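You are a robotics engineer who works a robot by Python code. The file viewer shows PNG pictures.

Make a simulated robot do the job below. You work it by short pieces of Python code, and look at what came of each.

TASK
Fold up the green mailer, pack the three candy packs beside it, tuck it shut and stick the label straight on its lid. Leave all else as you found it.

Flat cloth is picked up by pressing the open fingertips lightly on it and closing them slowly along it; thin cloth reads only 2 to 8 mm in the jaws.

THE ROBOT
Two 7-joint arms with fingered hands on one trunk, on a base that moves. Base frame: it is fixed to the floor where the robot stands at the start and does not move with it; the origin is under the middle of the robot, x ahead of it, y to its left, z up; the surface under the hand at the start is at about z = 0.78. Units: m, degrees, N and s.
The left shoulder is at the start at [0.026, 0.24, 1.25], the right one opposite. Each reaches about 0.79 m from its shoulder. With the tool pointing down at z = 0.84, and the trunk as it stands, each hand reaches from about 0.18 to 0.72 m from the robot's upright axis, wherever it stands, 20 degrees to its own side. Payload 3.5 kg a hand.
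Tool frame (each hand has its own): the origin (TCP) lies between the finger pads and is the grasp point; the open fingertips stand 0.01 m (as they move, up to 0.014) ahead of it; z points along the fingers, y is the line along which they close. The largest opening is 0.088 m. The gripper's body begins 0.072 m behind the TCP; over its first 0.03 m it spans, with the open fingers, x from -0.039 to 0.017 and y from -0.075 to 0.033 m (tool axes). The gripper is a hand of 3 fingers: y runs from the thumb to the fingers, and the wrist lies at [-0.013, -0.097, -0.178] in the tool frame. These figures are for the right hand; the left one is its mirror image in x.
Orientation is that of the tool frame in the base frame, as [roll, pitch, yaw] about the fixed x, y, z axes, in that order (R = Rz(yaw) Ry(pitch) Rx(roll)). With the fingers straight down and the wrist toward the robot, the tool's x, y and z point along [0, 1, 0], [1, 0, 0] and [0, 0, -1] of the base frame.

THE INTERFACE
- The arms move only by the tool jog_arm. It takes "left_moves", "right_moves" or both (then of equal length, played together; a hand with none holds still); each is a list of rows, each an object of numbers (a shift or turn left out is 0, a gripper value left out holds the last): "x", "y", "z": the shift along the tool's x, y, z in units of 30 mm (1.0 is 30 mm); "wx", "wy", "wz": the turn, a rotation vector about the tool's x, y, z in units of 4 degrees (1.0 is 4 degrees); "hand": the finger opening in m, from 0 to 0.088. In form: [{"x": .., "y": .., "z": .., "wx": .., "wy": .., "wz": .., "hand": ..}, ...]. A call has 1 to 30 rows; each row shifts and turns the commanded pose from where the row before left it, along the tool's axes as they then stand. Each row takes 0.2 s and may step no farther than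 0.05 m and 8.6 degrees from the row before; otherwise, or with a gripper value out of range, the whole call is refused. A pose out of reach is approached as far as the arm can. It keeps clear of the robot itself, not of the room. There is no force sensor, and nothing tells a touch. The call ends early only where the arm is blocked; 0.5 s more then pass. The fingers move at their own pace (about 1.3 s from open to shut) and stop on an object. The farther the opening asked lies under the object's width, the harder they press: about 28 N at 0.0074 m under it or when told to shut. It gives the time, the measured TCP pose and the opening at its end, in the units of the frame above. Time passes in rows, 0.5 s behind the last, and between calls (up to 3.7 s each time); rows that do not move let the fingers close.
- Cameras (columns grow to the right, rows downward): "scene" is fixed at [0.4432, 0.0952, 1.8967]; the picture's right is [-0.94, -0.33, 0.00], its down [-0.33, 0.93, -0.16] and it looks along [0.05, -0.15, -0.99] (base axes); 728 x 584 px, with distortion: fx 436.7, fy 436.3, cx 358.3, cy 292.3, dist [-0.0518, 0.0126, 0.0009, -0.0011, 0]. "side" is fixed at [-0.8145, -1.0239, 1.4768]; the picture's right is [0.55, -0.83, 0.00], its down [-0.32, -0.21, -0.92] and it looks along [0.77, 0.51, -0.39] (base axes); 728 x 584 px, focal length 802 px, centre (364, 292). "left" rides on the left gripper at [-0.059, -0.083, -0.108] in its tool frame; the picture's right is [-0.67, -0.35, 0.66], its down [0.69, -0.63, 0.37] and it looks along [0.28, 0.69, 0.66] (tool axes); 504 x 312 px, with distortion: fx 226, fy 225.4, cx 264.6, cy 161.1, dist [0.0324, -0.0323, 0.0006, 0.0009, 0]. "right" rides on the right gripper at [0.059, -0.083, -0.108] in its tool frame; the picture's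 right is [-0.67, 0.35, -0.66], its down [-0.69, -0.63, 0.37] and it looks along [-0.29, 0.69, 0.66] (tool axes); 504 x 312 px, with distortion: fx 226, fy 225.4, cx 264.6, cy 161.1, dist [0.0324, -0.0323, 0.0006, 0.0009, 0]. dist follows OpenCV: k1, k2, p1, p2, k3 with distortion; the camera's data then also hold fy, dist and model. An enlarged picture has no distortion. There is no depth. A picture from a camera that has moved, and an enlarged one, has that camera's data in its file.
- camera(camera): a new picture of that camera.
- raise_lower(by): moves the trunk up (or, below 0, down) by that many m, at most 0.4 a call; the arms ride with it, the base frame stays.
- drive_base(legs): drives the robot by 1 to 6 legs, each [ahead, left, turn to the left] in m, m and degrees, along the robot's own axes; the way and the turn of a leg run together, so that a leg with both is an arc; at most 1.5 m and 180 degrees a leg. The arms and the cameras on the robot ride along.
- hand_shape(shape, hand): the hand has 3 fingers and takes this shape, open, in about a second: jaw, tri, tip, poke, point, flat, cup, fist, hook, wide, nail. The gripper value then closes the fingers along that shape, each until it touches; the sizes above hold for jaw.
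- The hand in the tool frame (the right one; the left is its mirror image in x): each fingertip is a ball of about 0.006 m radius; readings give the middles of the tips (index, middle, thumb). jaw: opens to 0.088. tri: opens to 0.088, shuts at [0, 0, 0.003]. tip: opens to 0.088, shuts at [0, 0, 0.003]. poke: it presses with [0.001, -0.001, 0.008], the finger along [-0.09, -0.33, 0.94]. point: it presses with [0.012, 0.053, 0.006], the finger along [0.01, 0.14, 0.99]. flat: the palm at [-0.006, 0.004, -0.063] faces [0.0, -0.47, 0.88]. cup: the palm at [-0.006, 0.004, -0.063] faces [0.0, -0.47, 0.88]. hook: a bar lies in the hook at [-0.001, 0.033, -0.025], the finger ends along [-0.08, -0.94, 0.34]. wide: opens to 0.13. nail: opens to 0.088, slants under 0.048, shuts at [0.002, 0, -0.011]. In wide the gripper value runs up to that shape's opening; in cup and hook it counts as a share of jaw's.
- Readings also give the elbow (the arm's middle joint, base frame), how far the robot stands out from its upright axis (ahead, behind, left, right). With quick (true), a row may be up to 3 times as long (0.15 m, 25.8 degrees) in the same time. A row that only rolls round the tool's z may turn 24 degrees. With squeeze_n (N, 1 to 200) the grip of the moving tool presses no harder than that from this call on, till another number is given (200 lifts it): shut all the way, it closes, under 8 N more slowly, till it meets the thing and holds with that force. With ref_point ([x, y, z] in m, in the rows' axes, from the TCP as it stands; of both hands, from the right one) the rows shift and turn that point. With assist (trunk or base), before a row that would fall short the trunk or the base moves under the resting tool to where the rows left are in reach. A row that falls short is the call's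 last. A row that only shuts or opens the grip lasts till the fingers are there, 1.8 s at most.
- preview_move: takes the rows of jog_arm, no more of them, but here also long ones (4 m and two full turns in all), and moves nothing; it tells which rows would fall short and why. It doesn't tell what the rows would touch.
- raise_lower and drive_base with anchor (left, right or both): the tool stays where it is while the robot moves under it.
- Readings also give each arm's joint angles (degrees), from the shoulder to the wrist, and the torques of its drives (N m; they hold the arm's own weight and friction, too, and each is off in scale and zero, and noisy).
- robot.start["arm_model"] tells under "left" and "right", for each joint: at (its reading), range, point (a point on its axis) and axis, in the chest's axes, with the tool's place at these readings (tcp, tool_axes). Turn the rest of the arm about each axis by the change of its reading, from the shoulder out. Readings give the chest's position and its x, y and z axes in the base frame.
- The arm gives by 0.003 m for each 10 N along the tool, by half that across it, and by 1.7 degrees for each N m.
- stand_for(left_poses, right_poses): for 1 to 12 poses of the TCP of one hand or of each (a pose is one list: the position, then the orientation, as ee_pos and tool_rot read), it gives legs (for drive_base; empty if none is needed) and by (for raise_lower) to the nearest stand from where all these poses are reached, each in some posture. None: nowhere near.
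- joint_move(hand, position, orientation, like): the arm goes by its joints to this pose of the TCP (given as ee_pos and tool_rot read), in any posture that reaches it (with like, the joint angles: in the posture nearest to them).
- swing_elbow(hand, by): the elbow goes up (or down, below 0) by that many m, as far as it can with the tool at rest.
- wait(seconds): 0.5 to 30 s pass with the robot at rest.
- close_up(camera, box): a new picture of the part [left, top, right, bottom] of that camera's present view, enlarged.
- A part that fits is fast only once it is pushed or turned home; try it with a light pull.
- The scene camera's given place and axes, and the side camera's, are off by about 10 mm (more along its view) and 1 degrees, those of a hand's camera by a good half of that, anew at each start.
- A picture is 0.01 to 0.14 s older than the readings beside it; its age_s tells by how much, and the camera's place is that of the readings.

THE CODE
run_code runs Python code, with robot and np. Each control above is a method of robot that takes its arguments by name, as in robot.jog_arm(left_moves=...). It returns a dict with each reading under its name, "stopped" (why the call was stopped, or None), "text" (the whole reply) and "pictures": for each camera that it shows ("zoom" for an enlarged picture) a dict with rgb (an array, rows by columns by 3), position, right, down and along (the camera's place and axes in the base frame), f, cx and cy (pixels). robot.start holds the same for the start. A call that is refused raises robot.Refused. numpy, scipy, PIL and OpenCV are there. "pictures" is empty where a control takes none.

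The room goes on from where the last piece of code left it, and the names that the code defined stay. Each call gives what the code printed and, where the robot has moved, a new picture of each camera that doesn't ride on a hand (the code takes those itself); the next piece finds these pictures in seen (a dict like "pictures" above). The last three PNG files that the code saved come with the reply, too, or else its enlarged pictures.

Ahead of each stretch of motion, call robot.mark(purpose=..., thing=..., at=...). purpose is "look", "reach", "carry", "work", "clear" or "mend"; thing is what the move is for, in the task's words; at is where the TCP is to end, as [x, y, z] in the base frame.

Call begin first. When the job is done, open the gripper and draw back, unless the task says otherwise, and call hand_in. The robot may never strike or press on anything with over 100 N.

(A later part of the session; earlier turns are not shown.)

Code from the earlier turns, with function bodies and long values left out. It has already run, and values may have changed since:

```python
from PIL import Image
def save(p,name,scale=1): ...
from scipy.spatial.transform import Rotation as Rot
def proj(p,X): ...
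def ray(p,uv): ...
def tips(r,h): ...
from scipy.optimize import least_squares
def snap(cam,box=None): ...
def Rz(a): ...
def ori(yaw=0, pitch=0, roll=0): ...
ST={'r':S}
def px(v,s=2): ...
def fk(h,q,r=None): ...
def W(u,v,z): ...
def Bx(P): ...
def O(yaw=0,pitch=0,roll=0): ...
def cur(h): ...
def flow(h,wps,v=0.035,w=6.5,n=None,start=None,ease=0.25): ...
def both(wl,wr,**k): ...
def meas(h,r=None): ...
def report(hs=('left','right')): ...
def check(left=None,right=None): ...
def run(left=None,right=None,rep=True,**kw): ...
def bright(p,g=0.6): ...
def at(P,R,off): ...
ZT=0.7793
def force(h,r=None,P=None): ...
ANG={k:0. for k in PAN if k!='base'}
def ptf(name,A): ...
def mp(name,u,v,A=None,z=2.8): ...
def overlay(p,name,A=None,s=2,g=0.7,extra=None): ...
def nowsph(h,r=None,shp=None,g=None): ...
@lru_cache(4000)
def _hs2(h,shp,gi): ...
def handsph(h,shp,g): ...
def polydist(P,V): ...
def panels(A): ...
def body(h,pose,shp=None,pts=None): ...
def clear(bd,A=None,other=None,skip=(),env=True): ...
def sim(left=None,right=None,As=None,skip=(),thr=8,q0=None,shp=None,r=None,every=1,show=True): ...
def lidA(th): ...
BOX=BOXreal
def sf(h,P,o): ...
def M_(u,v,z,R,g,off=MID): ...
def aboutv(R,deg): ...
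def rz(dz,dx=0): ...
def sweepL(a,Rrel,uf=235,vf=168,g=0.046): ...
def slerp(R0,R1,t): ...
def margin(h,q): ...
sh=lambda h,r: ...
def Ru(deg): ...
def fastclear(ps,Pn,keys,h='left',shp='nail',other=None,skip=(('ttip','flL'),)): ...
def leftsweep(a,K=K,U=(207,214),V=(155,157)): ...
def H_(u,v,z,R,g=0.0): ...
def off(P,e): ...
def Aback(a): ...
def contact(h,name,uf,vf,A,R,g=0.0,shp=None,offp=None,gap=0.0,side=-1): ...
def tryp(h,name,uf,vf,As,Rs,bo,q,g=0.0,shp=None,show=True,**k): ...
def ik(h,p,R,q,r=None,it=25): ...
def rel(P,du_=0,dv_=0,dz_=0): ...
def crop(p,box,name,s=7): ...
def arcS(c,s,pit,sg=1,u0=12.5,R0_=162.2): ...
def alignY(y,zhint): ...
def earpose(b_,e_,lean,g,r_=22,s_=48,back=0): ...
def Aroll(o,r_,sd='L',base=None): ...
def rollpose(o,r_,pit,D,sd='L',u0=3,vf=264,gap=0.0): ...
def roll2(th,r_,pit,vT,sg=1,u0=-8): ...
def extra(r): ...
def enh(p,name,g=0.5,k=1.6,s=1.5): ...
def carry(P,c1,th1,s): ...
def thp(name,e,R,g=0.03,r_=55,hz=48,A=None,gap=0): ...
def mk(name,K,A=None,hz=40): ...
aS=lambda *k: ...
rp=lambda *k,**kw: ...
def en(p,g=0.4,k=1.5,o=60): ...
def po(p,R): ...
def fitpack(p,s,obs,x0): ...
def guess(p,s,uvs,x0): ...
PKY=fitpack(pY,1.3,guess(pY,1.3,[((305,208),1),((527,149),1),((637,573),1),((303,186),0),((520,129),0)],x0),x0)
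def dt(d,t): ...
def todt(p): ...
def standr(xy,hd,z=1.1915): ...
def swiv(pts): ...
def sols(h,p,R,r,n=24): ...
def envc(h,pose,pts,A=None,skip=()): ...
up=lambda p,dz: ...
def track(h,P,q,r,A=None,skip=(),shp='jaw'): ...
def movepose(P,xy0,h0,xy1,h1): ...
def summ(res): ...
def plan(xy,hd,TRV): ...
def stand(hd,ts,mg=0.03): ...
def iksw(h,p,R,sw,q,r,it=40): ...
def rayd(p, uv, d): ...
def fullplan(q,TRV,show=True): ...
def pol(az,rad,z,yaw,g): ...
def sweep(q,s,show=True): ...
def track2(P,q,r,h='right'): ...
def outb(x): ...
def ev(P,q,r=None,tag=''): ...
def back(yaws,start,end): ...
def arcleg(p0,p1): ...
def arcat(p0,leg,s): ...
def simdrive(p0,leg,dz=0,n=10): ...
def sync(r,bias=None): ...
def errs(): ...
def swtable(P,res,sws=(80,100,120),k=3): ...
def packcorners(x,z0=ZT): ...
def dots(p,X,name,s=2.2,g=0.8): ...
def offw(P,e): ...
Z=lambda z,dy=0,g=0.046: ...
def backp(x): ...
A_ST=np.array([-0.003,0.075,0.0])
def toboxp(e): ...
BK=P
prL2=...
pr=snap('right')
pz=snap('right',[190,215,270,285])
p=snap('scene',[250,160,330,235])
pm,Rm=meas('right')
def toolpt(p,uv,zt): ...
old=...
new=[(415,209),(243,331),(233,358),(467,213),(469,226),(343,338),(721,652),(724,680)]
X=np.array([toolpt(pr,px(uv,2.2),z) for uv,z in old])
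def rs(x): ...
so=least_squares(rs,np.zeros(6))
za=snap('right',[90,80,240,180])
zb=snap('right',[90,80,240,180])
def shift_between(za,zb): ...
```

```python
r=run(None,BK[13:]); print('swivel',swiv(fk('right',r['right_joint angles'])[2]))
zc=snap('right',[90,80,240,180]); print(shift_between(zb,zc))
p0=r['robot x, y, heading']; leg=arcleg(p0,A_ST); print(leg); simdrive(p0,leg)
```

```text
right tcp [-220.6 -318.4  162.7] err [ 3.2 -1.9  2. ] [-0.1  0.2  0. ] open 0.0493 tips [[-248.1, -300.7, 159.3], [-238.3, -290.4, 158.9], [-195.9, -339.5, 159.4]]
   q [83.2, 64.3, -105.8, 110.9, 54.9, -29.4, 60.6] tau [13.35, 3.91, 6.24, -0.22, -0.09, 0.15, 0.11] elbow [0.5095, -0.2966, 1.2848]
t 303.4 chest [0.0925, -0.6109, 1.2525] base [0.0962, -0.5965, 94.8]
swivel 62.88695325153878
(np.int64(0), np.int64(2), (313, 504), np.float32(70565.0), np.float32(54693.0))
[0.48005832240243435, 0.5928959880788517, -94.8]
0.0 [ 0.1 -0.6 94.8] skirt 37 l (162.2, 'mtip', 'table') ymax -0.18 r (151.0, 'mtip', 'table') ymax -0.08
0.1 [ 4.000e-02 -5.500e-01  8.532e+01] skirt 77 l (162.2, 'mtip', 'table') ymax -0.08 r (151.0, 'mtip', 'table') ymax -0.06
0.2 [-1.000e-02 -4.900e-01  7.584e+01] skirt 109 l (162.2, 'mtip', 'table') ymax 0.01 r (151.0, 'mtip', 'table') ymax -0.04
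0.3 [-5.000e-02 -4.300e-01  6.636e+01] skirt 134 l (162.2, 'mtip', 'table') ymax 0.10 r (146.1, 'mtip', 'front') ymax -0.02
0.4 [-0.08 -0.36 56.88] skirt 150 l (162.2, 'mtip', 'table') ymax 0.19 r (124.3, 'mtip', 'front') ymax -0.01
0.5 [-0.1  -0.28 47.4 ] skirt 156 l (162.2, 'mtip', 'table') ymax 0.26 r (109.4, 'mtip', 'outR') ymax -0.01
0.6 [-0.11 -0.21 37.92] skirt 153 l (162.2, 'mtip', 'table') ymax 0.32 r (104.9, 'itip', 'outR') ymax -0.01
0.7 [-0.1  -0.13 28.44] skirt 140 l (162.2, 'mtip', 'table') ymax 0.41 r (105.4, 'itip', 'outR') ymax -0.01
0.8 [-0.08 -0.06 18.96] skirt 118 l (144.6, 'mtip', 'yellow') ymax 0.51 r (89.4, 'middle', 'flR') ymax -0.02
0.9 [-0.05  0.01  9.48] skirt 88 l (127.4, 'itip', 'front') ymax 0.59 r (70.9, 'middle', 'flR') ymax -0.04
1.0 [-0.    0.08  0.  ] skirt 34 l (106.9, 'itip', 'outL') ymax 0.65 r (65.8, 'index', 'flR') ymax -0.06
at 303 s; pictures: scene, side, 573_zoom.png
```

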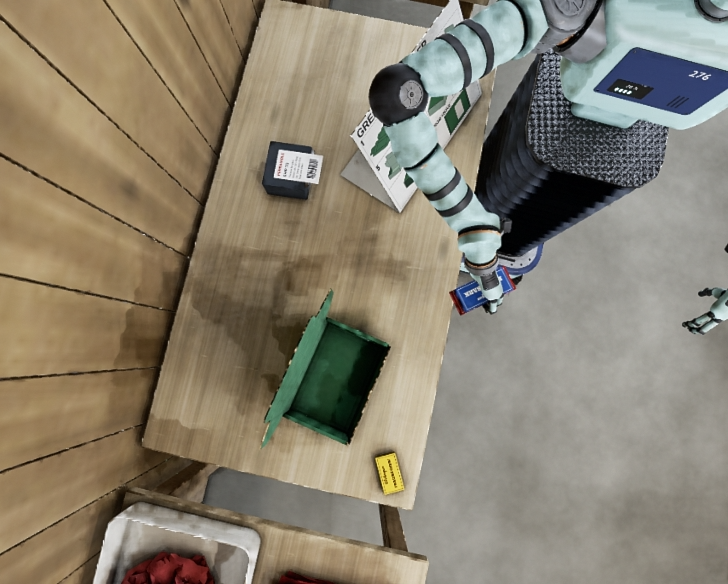

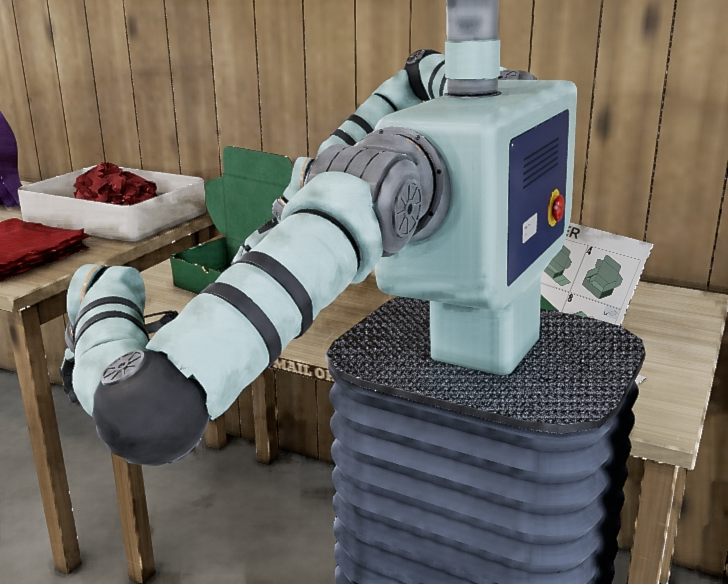

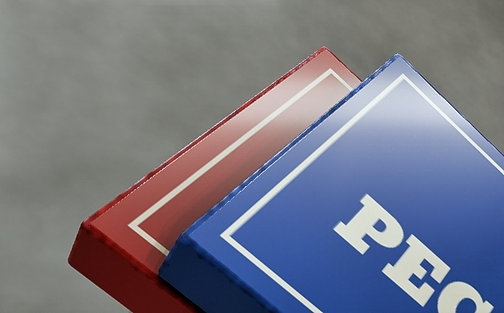

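```python
b0=errs()
robot.mark(purpose='carry',thing='red and blue candy packs to the mailer',at=W(12,-20,14).tolist())
r=robot.drive_base(legs=[leg]); dh=r['robot x, y, heading'][2]-p0[2]; sync(r,{h:Rz(dh)@v for h,v in b0.items()})
print(r['stopped'],r.get('cut short'),r['robot x, y, heading']); report()
zd=snap('right',[90,80,240,180]); print(shift_between(zc,zd))
p=snap('scene',[240,240,450,510]); overlay(p,'a.png',s=1.5,extra=np.vstack([tips(r,'right'),tips(r,'left')]))
pl=snap('left'); dots(pl,packcorners(PKY),'b.png')
```

```text
None leg 1 [-0.0012, 0.0739, -0.1]
left tcp [-106.6  202.   171.6] err [-2.4 -5.8 -0.9] [0. 0. 0.] open 0.0667 tips [[-67.3, 189.7, 168.2], [-65.3, 203.8, 169.3], [-147.1, 208.9, 168.8]]
   q [4.7, 70.9, -18.5, 127.3, 64.0, -66.7, 51.5] tau [5.51, 8.29, 5.15, 2.28, -0.13, 0.3, 0.05] elbow [0.0599, 0.6001, 1.1487]
right tcp [  14.2 -268.1  161.7] err [-2.2 -3.   2. ] [0. 0. 0.] open 0.0495 tips [[34.1, -242.1, 158.3], [44.6, -252.2, 159.9], [-9.3, -291.2, 159.3]]
   q [83.2, 64.3, -105.8, 110.9, 54.9, -29.3, 60.6] tau [13.0, 4.27, 6.53, -0.06, -0.17, 0.05, 0.17] elbow [0.267, -0.3638, 1.288]
t 308.3 chest [-0.0156, 0.0764, 1.2529] base [-0.0012, 0.0739, -0.1]
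(np.int64(4), np.int64(6), (313, 504), np.float32(54693.0), np.float32(68668.0))
at 308 s; pictures: scene, side, a.png, b.png
```

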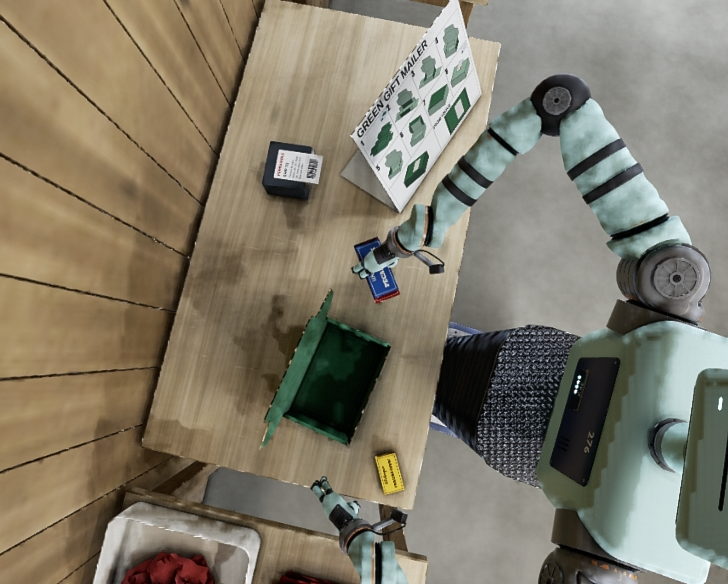

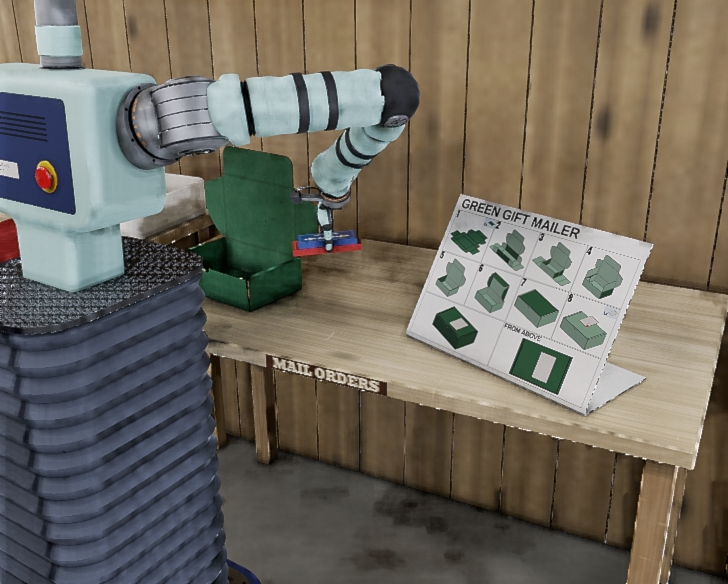

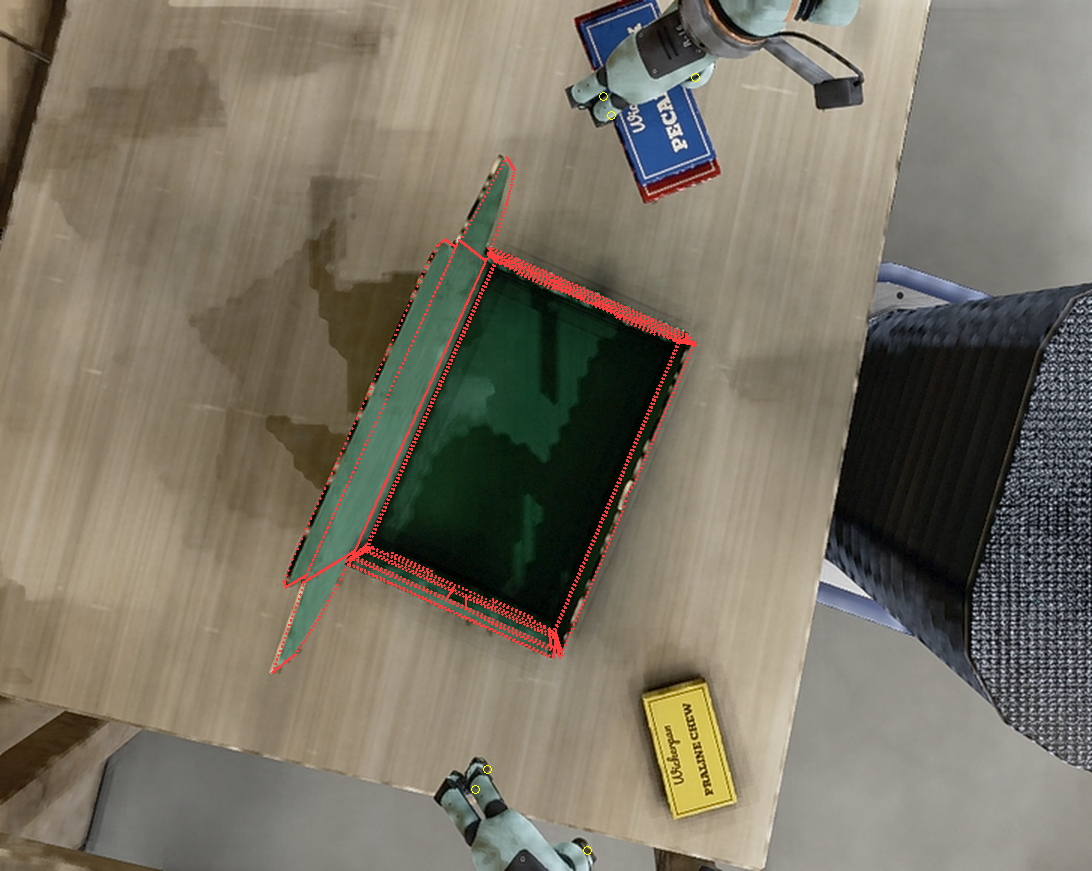

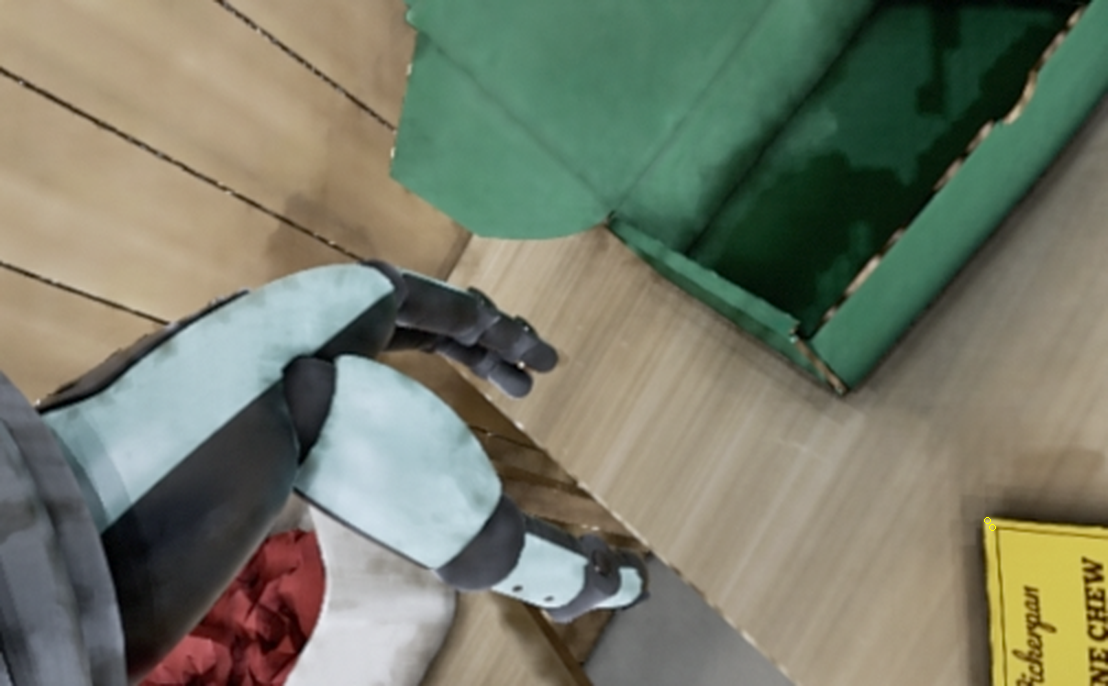

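```python
g=0.046; eRr=(-2,-2.5,2.0); PY_=np.array([PKY[0],PKY[1],ZT+0.0125]); RY_=ori(PKY[2]-90,0); eLw=errs()['left']
wr=off([(W(-6,-130,140),O(18,0),g),(W(8,-25,112),O(2,0),g),(W(12,-10,60),O(0,0),g),(W(12,-10,23),O(0,0),g)],eRr)
wl=offw([(up(PY_,0.10)+[0.035,0.01,0],ori(15,0),0.07),(up(PY_,0.028),RY_,0.07)],eLw)
a,b=both(wl,wr,v=0.035)
b+=off([(W(12,-10,19),O(0,0),g),(W(12,-10,16.7),O(0,0),g)],eRr)
sim(a,off(b,[-x for x in eRr]),ANG,skip=[('r','*','base'),('r','*','table')],thr=20)
if check(a,b):
    robot.mark(purpose='carry',thing='red and blue candy packs into the mailer',at=W(12,-10,16.7).tolist())
    r=run(a,b); print(force('right'),np.round((meas('left')[0]-PY_)*1000,1))
    p=snap('scene',[270,290,430,510]); save(bright(p,0.65),'a.png',1.5)
    pl=snap('left'); dots(pl,packcorners(PKY),'b.png')
    pr=snap('right'); save(bright(pr,0.7),'c.png',2.2)
```

```text
11  L ttip/yellow:18
12  L ttip/yellow:18
13  L ttip/yellow:18
{'left': [-14.0, 39.0, -30.0, 129.0, 18.0, -99.0, 106.0], 'right': [69.0, -2.0, -96.0, 52.0, 53.0, -72.0, 120.0]}
left tcp [-210.9  156.3   40. ] err [-3.7 -7.1 -1.4] [ 0.  -0.2  0. ] open 0.0667 tips [[-175.7, 177.7, 36.7], [-184.9, 188.5, 37.7], [-242.9, 130.5, 37.2]]
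   q [-13.4, 38.2, -31.9, 128.9, 16.8, -100.0, 107.1] tau [2.25, 3.86, 2.01, 4.4, -0.27, 0.01, -0.02] elbow [-0.0361, 0.4848, 1.0121]
right tcp [  9.9 -10.4  18.6] err [-4.1 -2.9  3.9] [ 0.1 -0.1 -0.1] open 0.0509 tips [[42.3, -5.9, 15.2], [41.7, -19.6, 15.1], [-22.9, -11.1, 15.3]]
   q [67.9, -1.7, -94.6, 53.5, 51.9, -73.3, 120.1] tau [12.76, -0.15, 3.94, 0.0, -0.34, -0.33, 0.12] elbow [0.288, -0.0748, 1.1107]
t 311.5 chest [-0.0173, 0.0771, 1.2528] base [-0.0013, 0.0739, -0.1]
[ 1.3  0.5 -0.1] [-1.5 -1.2 27.5]
at 311 s; pictures: scene, side, a.png, b.png, c.png
```

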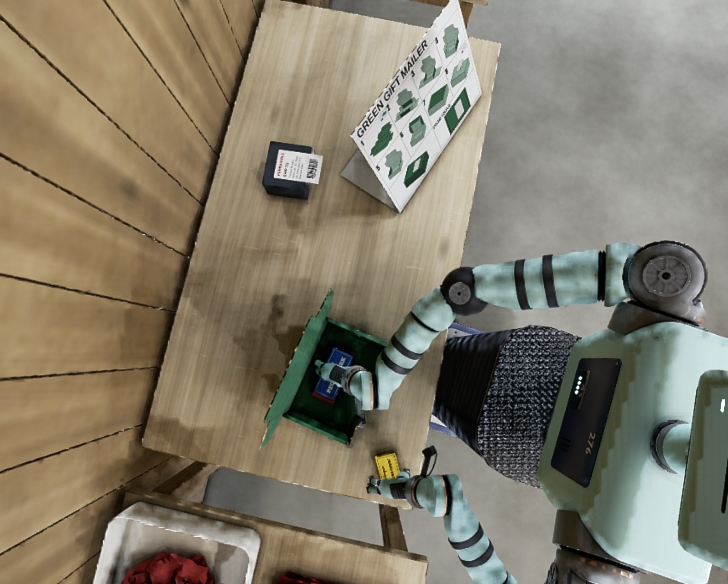

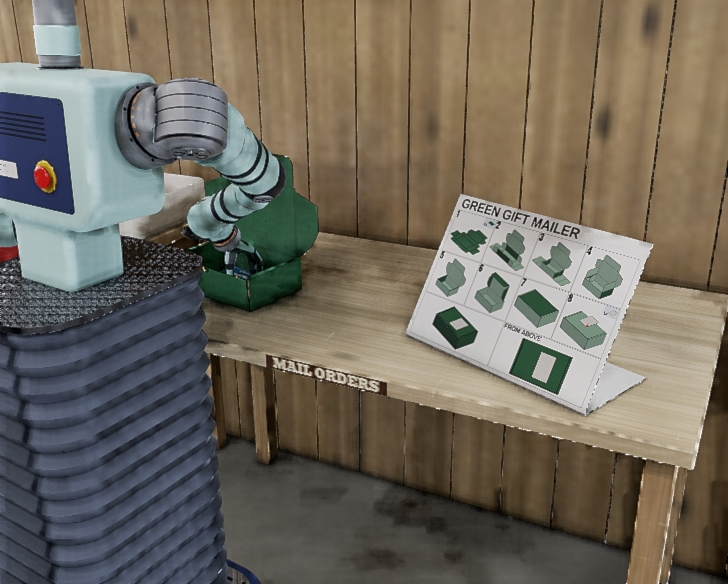

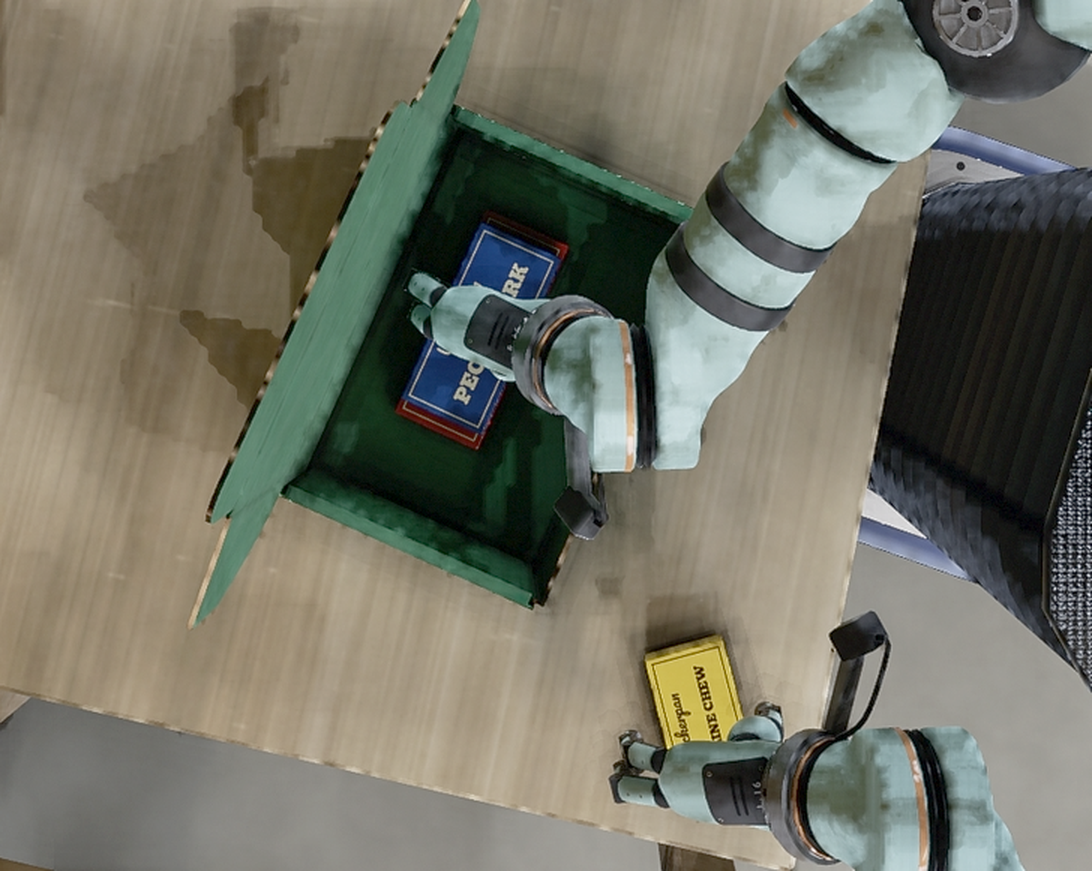

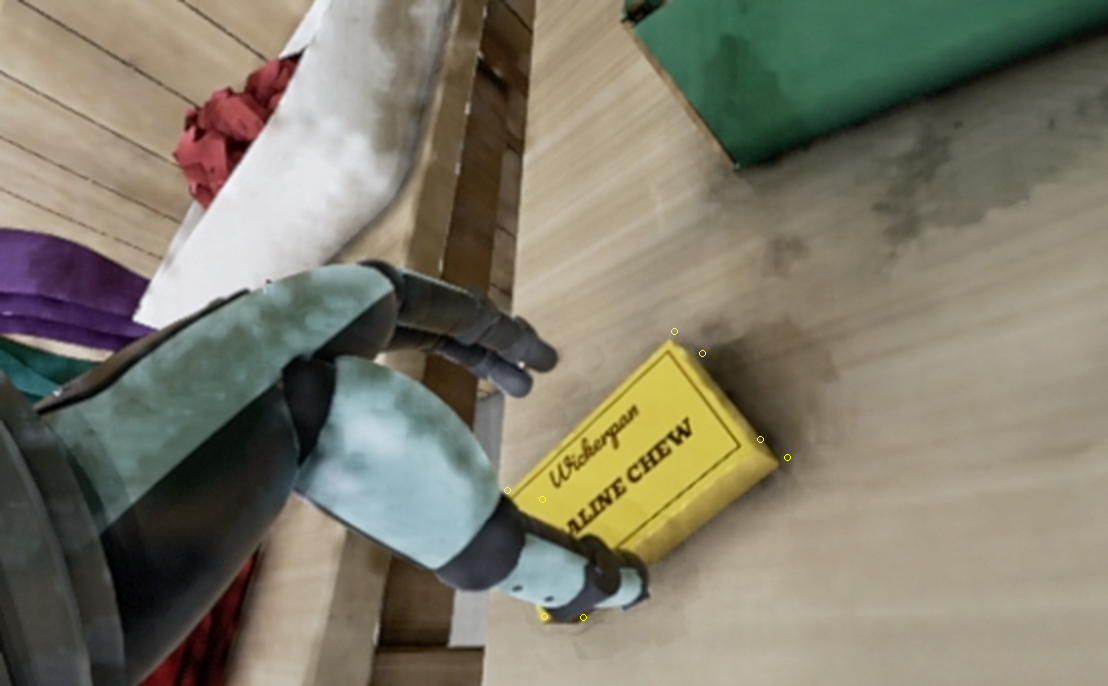

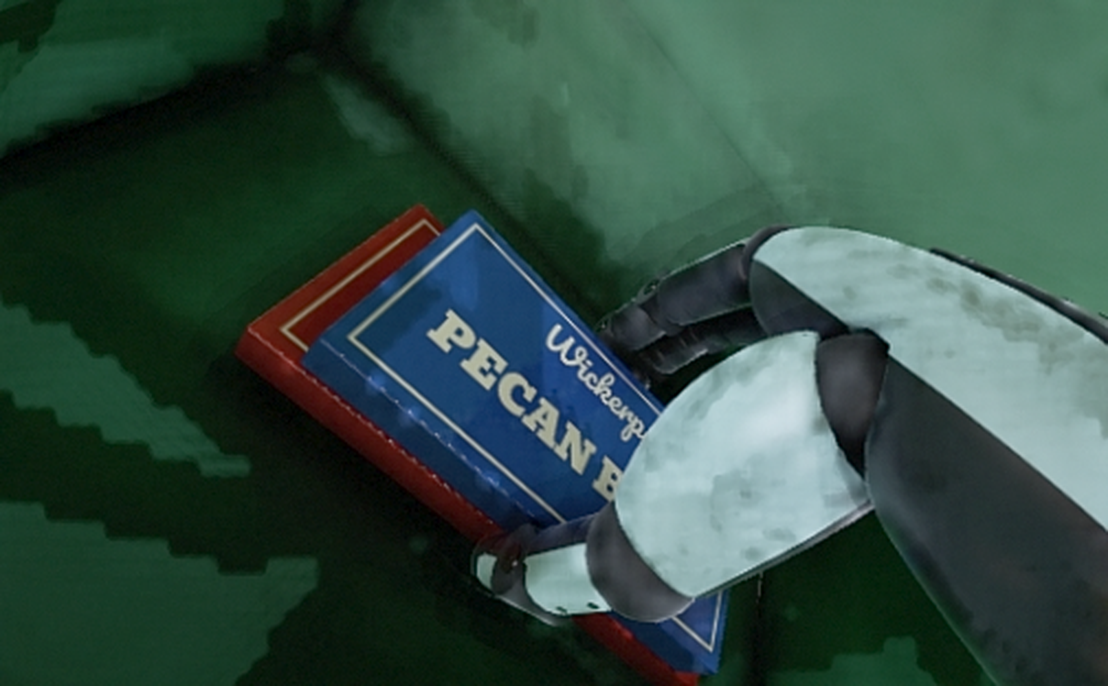

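```python
def panR(name,A): return Rz(BOX['th'])@ptf(name,A)[0]
def pinch(name,uf,vf,A,tilt,sg,g,lead=0,back=0,Arot=None):
    # pinch on a lid panel: thumb on the inner face; tool z points toward the panel from outboard (sg) and from the tuck end (tilt)
    Rp=panR(name,Arot or A); y=-Rp[:,2]; t=np.radians(tilt); z=-(np.cos(t)*sg*Rp[:,1]+np.sin(t)*Rp[:,0])
    R=np.c_[np.cross(y,z),y,z]; P=W(*mp(name,uf,vf,A,z=1.4))
    return (at(P,R,np.array([0,0,0.002+back/1000])),R,g)
TK=pinch('tuck',367,-88,ANG,50,-1,0.03); TKpre=pinch('tuck',367,-88,ANG,50,-1,0.036,back=48)
print(np.round(Bx(TK[0])),np.round(Bx(TKpre[0])),np.round(Rz(-BOX['th'])@TK[1],2))
cr=cur('right'); cl=cur('left'); eLw=errs()['left']; eRr=(-3,-2.7,2.8)
d15=rel([cr],0,0,-1.6)[0]
r1=[d15,(d15[0],d15[1],0.072),(d15[0],d15[1],0.072)]
r2=flow('right',off([(W(8,-12,70),O(0,0),0.072),(W(2,-40,150),O(0,0,10),0.06),(W(12,-115,275),O(0,0,30),0.04),(W(52,-140,335),O(0,0,39),0.036),TKpre],eRr),start=r1[-1],v=0.04)
l1=flow('left',offw([(PY_+[-0.001,0.0005,0],RY_,0.066)],eLw),v=0.015); l1+=[(l1[-1][0],l1[-1][1],0.041)]
print(len(l1),len(r1),len(r2))
sim(l1,off(r1+r2,[-x for x in eRr]),ANG,skip=[('r','*','base'),('r','*','table'),('l','*','table'),('l','*','yellow')],thr=16); print(check(l1,r1+r2))
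q=track('right',r1+r2,np.array(ST['r']['right_joint angles']),ST['r'])[-1][0]
for ph,hr in((0,0),(20,32),(45,50),(75,70),(105,88)):
    A=dict(ANG,tuck=ph); ps=pinch('tuck',367,-88,A,50,-1,0.0,Arot=dict(ANG,tuck=hr)); q,e,pts=ik('right',ps[0],ps[1],q,it=80)
    print(ph,np.round(Bx(ps[0])),round(e*1000),np.round(q),np.round(pts[3],2),clear(body('right',ps,'jaw',pts),A,None,[('*','tuck')])[:3])
```

```text
[ 89. -89. 289.] [  90. -120.  326.] [[ 0.02  1.   -0.03]
 [ 0.77  0.    0.64]
 [ 0.64 -0.03 -0.77]]
4 3 12
{'left': [-12.0, 40.0, -33.0, 123.0, 14.0, -94.0, 107.0], 'right': [76.0, 51.0, -69.0, 101.0, 69.0, -53.0, 112.0]}
True
0 [ 89. -89. 289.] 0 [ 74.  44. -71.  97.  62. -53. 116.] [ 0.31 -0.29  1.22] [(35.7, 'mtip', 'lid'), (46.4, 'mtip', 'flR'), (194.8, 'mtip', 'back')]
20 [ 71. -89. 286.] 0 [ 57.  42. -66. 110.   9. -59. 130.] [ 0.28 -0.3   1.14] [(37.5, 'mtip', 'lid'), (48.0, 'mtip', 'flR'), (195.7, 'ttip', 'back')]
45 [ 52. -89. 275.] 0 [ 47.  38. -67. 109. -23. -58. 135.] [ 0.25 -0.3   1.09] [(36.5, 'mtip', 'lid'), (46.2, 'mtip', 'flR'), (182.5, 'ring', 'outR')]
75 [ 38. -89. 252.] 0 [ 40.  33. -70.  99. -61. -60. 151.] [ 0.22 -0.28  1.06] [(35.1, 'mtip', 'lid'), (42.8, 'mtip', 'flR'), (115.4, 'wrist', 'outR')]
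105 [ 37. -89. 226.] 0 [ 39.  27. -73.  80. -85. -73. 170.] [ 0.22 -0.25  1.04] [(33.2, 'mtip', 'lid'), (38.8, 'mtip', 'flR'), (53.1, 'cam', 'front')]
at 311 s; pictures: scene, side
```

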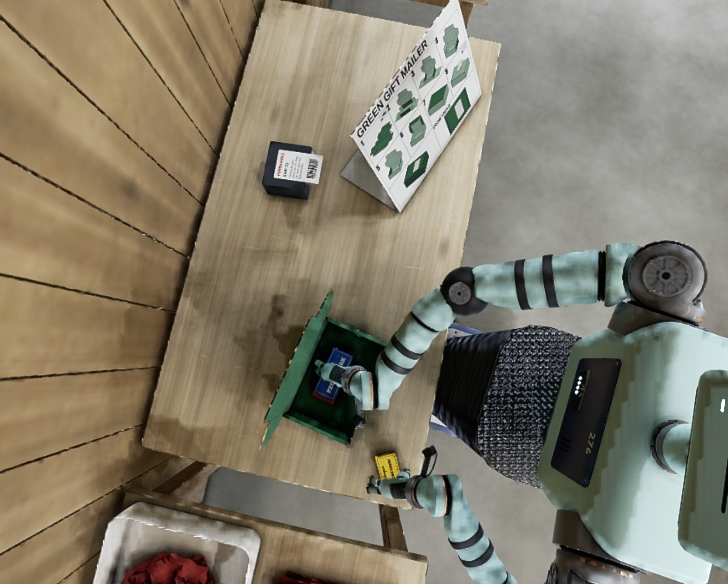

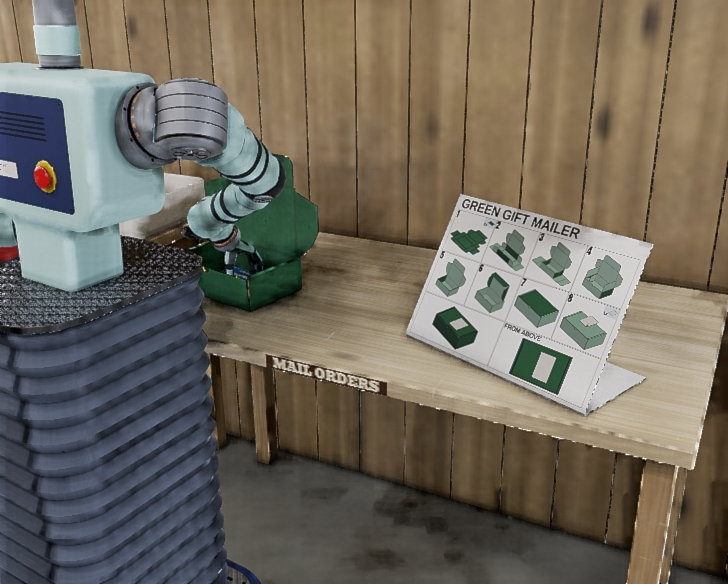

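```python
gy=0.041; eLb=(-2.5,-6,-1)
l2=[l1[-1]]*3+flow('left',[(up(l1[-1][0],0.06)+[0.005,-0.003,0],ori(28,0),gy)]+off([(W(-120,110,122),O(18,0),gy),(W(-15,10,115),O(3,0),gy),(W(10,-10,66),O(0,0),gy)],eLb),start=l1[-1],v=0.035)
La=l1+l2; Ra=r1+r2; print(len(La),len(Ra))
sim(La,Ra,ANG,skip=[('r','*','base'),('r','*','table'),('l','*','table'),('l','*','yellow')],thr=22)
if check(La,Ra):
    robot.mark(purpose='carry',thing='yellow candy pack into the mailer',at=W(10,-10,41).tolist())
    r=run(La,Ra); print(force('left'))
    p=snap('scene',[250,270,420,470]); overlay(p,'a.png',s=1.5)
    pl=snap('left'); save(bright(pl,0.7),'b.png',2.2)
    pr=snap('right'); overlay(pr,'c.png',s=2.2)
```

```text
20 15
1  R middle/back:14
2  R middle/back:14
3  R middle/back:15 middle/lid:18
4  R middle/back:17 middle/lid:17
{'left': [31.0, 25.0, -45.0, 94.0, 34.0, -84.0, 74.0], 'right': [76.0, 50.0, -69.0, 100.0, 69.0, -53.0, 112.0]}
left tcp [ 8.5 -9.5 65.9] err [-4.  -5.5 -1.1] [ 0.1 -0.2  0.2] open 0.044 tips [[37.9, -14.7, 61.7], [37.5, -1.0, 63.1], [-19.3, -9.3, 62.1]]
   q [30.2, 23.7, -44.4, 95.6, 33.2, -85.5, 74.8] tau [10.66, 1.7, 3.63, 4.54, -0.22, 0.14, 0.02] elbow [0.1895, 0.4018, 1.0144]
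right tcp [  88.8 -122.7  326.5] err [-4.4 -5.3  3.7] [0.  0.  0.2] open 0.0364 tips [[113.3, -117.3, 326.5], [113.4, -127.0, 317.3], [64.2, -120.7, 325.6]]
   q [73.5, 50.3, -65.0, 102.0, 69.4, -56.4, 111.0] tau [14.42, 3.8, 6.85, 0.38, -0.22, 0.03, 0.11] elbow [0.2965, -0.3177, 1.2328]
t 316.5 chest [-0.016, 0.073, 1.2537] base [-0.0013, 0.0739, -0.1]
[-0.2  0.3  1.1]
at 317 s; pictures: scene, side, a.png, b.png, c.png
```

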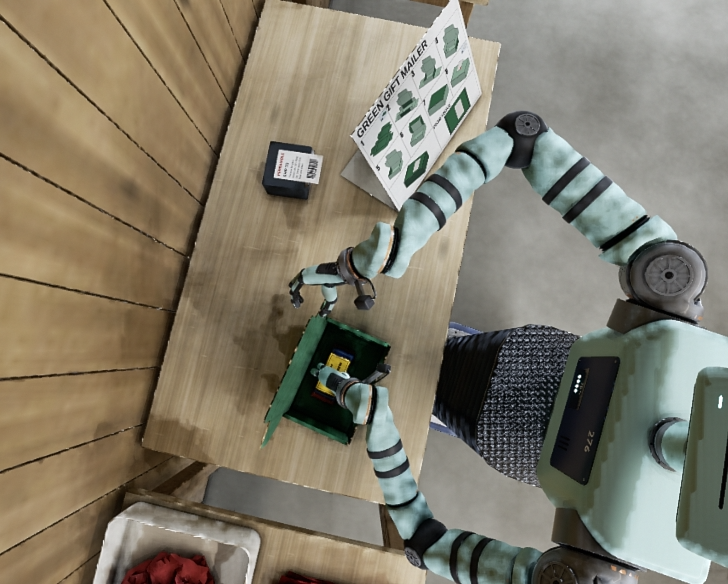

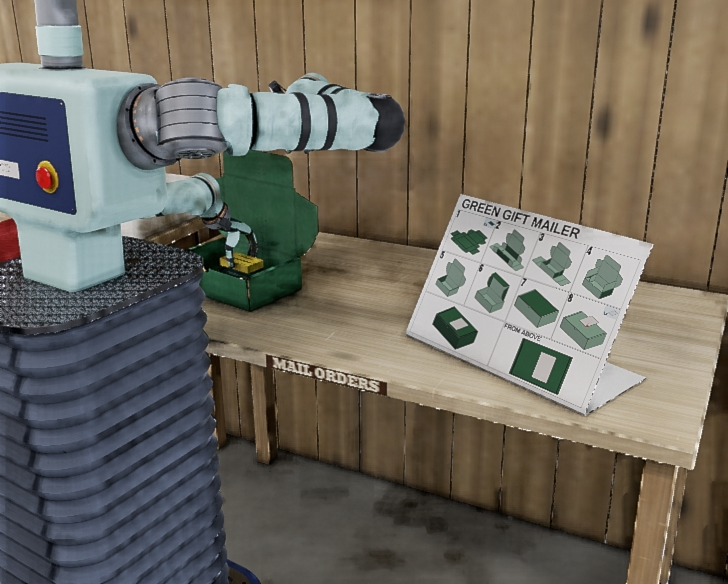

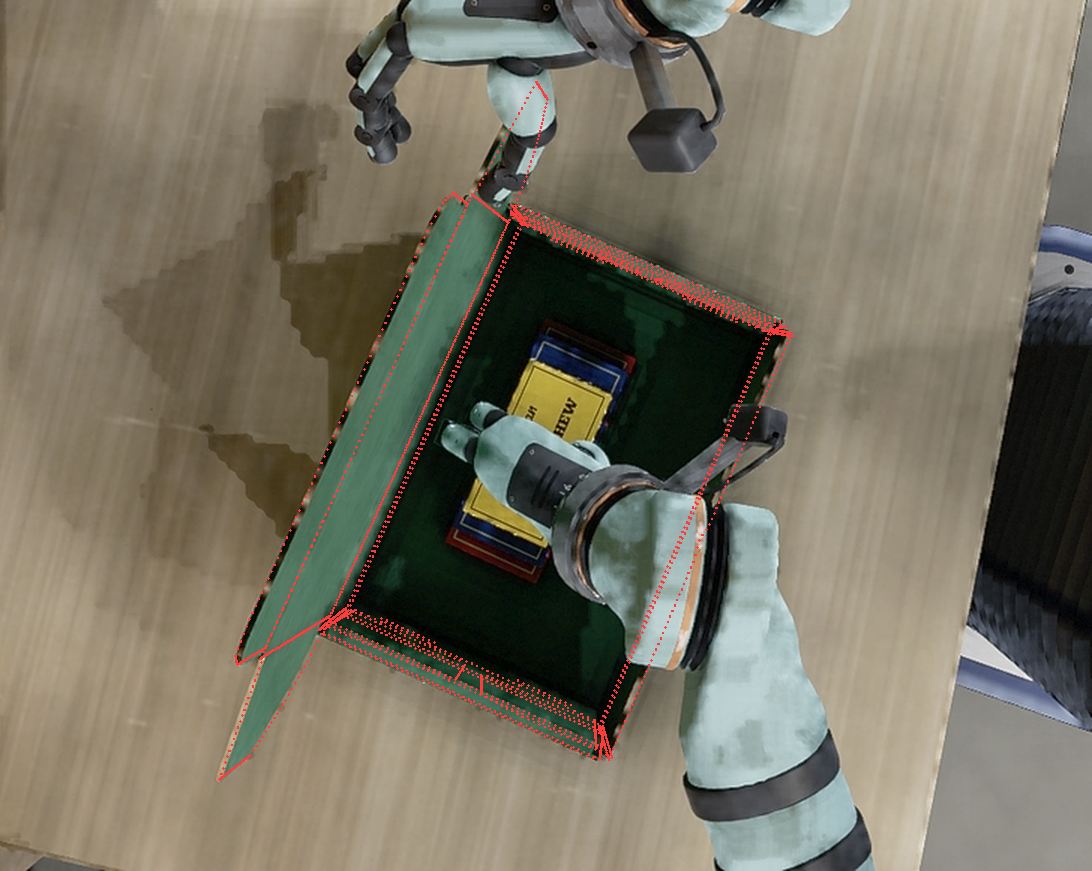

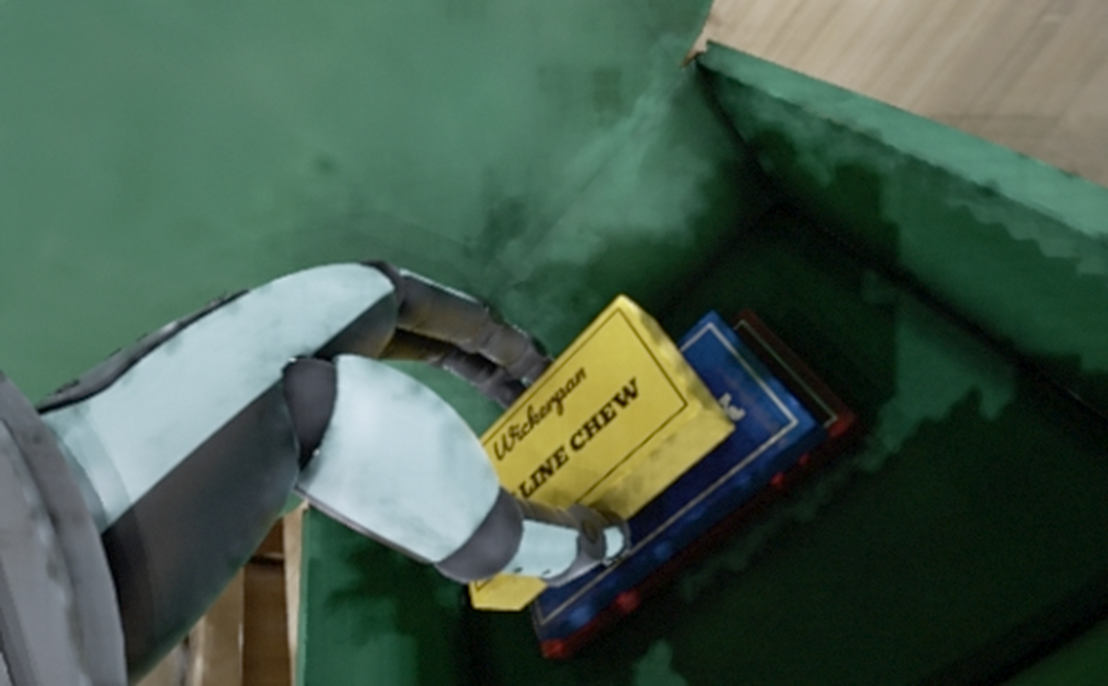

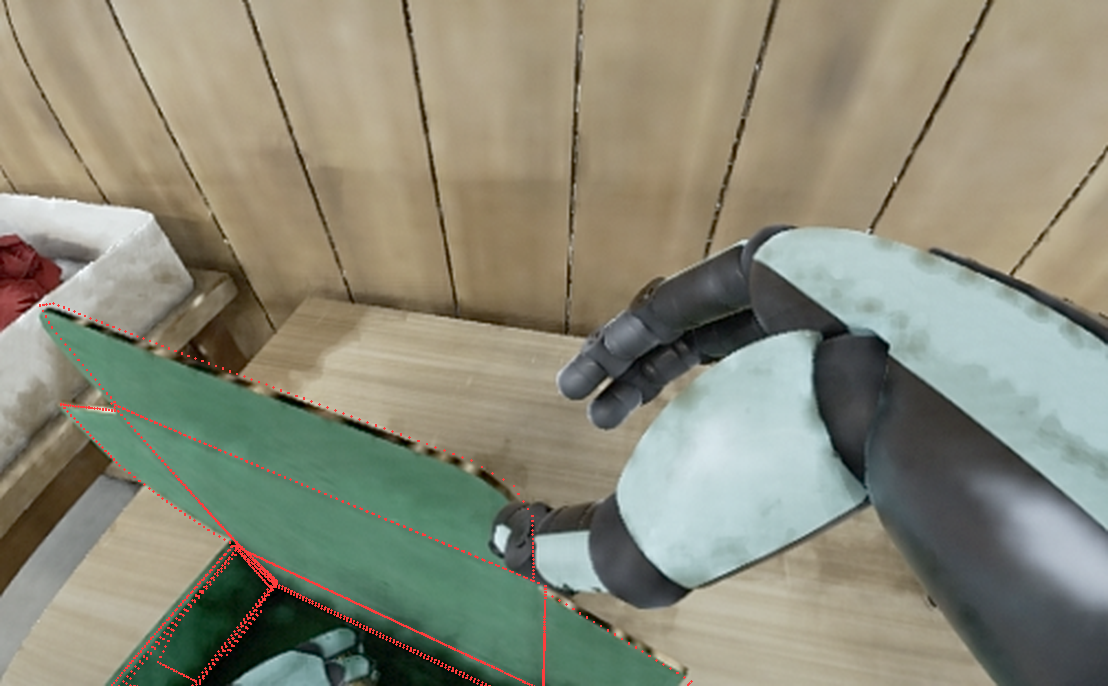

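```python
eLb=(-4,-5.5,-1)
FLpre=pinch('flL',272,163,ANG,45,1,0.036,back=50)
l1=off([(W(9.5,-10,54),O(0,0),gy),(W(9.5,-10,45),O(0,0),gy),(W(9.5,-10,41.3),O(0,0),gy),(W(9.5,-10,41.3),O(0,0),gy),(W(9.5,-10,41.3),O(0,0),0.062)],eLb)
l2=flow('left',off([(W(8,-6,85),O(0,0),0.062),(W(5,60,150),O(0,0,-14),0.05),(W(25,170,215),O(0,0,-34),0.04),(W(65,205,232),O(0,0,-43),0.036),FLpre],eLb),start=l1[-1],v=0.04)
print(np.round(Bx(FLpre[0])),len(l2)); sim(off(l1+l2,[-x for x in eLb]),None,ANG,thr=18,skip=[('r','*','*')]); print(check(l1+l2))
q0=np.array(ST['r']['right_joint angles'])
for tilt in (25,38,50):
    q=q0.copy(); print('tilt',tilt)
    for ph,hr in((0,0),(20,35),(45,52),(75,70),(110,88)):
        A=dict(ANG,tuck=ph); ps=pinch('tuck',367,-88,A,tilt,-1,0.0,Arot=dict(ANG,tuck=hr)); q,e,pts=ik('right',ps[0],ps[1],q,it=80)
        if ph in(0,75,110): print('  ',ph,round(e*1000),np.round(q),np.round(pts[3],2),clear(body('right',ps,'jaw',pts),A,None,[('*','tuck'),('mtip','*')])[:3])
```

```text
[ 85. 200. 229.] 10
{'left': [35.0, 48.0, -14.0, 71.0, 110.0, -70.0, 29.0], 'right': [74.0, 48.0, -65.0, 100.0, 69.0, -56.0, 111.0]}
True
tilt 25
   0 0 [ 55.  42. -57.  97.  45. -31. 115.] [ 0.27 -0.31  1.14] [(37.3, 'middle', 'lid'), (46.7, 'middle', 'flR'), (196.0, 'middle', 'back')]
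   75 0 [ 18.   8. -21.  85. -40.  35.  63.] [ 0.13 -0.19  0.97] [(36.4, 'middle', 'lid'), (43.2, 'middle', 'flR'), (121.7, 'cam', 'outR')]
   110 0 [ 22.   3. -16.  65. -46.  66.  33.] [ 0.15 -0.17  0.98] [(32.9, 'middle', 'lid'), (36.7, 'middle', 'flR'), (59.6, 'cam', 'outR')]
tilt 38
   0 0 [ 64.  44. -62.  98.  53. -44. 115.] [ 0.29 -0.3   1.18] [(39.4, 'middle', 'lid'), (48.3, 'middle', 'flR'), (198.1, 'middle', 'back')]
   75 0 [  9.  -8. -11.  93. -74.  31.  77.] [ 0.08 -0.12  0.96] [(38.5, 'middle', 'lid'), (44.7, 'middle', 'flR'), (118.1, 'wrist', 'outR')]
   110 0 [ 14. -12.  -1.  73. -65.  62.  35.] [ 0.1  -0.1   0.97] [(35.0, 'middle', 'lid'), (38.7, 'middle', 'flR'), (50.2, 'cam', 'outR')]
tilt 50
   0 0 [ 71.  43. -67.  97.  62. -56. 114.] [ 0.31 -0.29  1.21] [(41.5, 'middle', 'lid'), (50.1, 'middle', 'flR'), (200.1, 'itip', 'flL')]
   75 0 [ 38.  32. -68.  99. -63. -57. 149.] [ 0.22 -0.28  1.05] [(40.6, 'middle', 'lid'), (46.5, 'middle', 'flR'), (115.4, 'wrist', 'outR')]
   110 0 [ 38.  25. -71.  79. -89. -71. 171.] [ 0.22 -0.25  1.03] [(37.2, 'middle', 'lid'), (40.5, 'middle', 'flR'), (48.8, 'cam', 'front')]
at 317 s; pictures: scene, side
```

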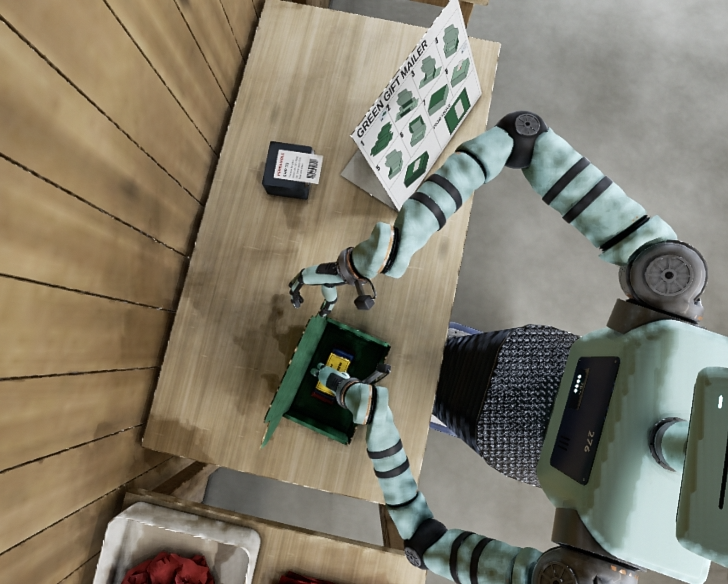

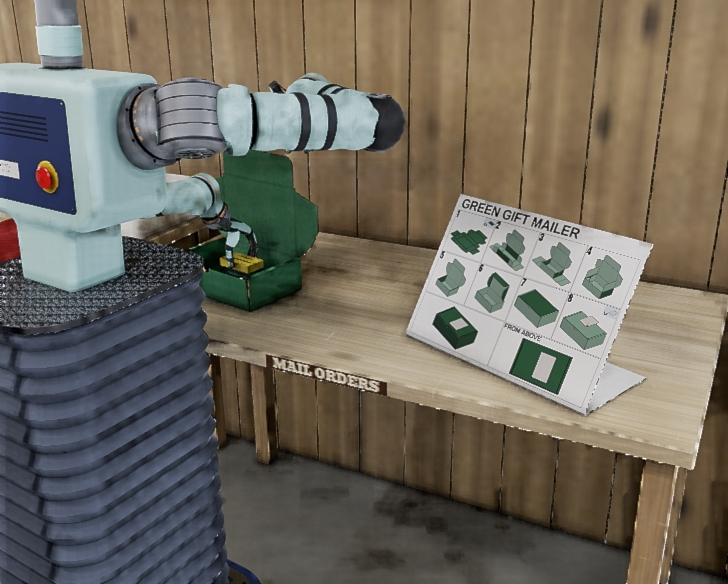

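```python
eRr=(-4.4,-5.3,3.7); La=l1+l2
ap=flow('right',off([rel([TK],-1.5,0,0)[0]],eRr),n=5); Ra=[cur('right')]*(len(La)-5)+ap
robot.mark(purpose='carry',thing='yellow candy pack into the mailer',at=W(9.5,-10,41.3).tolist())
run(l1,None,rep=False)
robot.mark(purpose='reach',thing='tuck flap and left flap of the lid',at=TK[0].tolist())
r=run(l2,Ra[len(l1):])
p=snap('scene',[230,260,420,490]); overlay(p,'a.png',s=1.5,extra=np.vstack([tips(r,'right'),tips(r,'left')]))
pl=snap('left'); overlay(pl,'b.png',s=2.2)
pr=snap('right'); overlay(pr,'c.png',s=2.2)
```

```text
left tcp [ 86.3 197.4 229.7] err [-2.8 -7.9 -0.4] [0.  0.  0.1] open 0.0366 tips [[111.0, 191.7, 229.3], [109.9, 202.6, 220.0], [61.5, 195.8, 229.6]]
   q [35.2, 47.4, -12.8, 72.4, 108.5, -71.0, 30.9] tau [12.07, 8.22, 4.35, 3.44, 0.36, 0.38, 0.0] elbow [0.1998, 0.5102, 1.1001]
right tcp [ 90.5 -86.1 288.8] err [-1.3 -2.1  3.7] [0.  0.  0.2] open 0.0313 tips [[111.2, -79.9, 289.2], [111.0, -90.9, 280.1], [68.5, -84.7, 288.2]]
   q [71.2, 42.8, -66.2, 97.6, 62.0, -56.1, 113.8] tau [14.18, 3.54, 7.04, 0.79, -0.12, 0.13, 0.07] elbow [0.308, -0.287, 1.2059]
t 321.6 chest [-0.016, 0.0755, 1.2523] base [-0.0013, 0.0739, -0.1]
at 322 s; pictures: scene, side, a.png, b.png, c.png
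```

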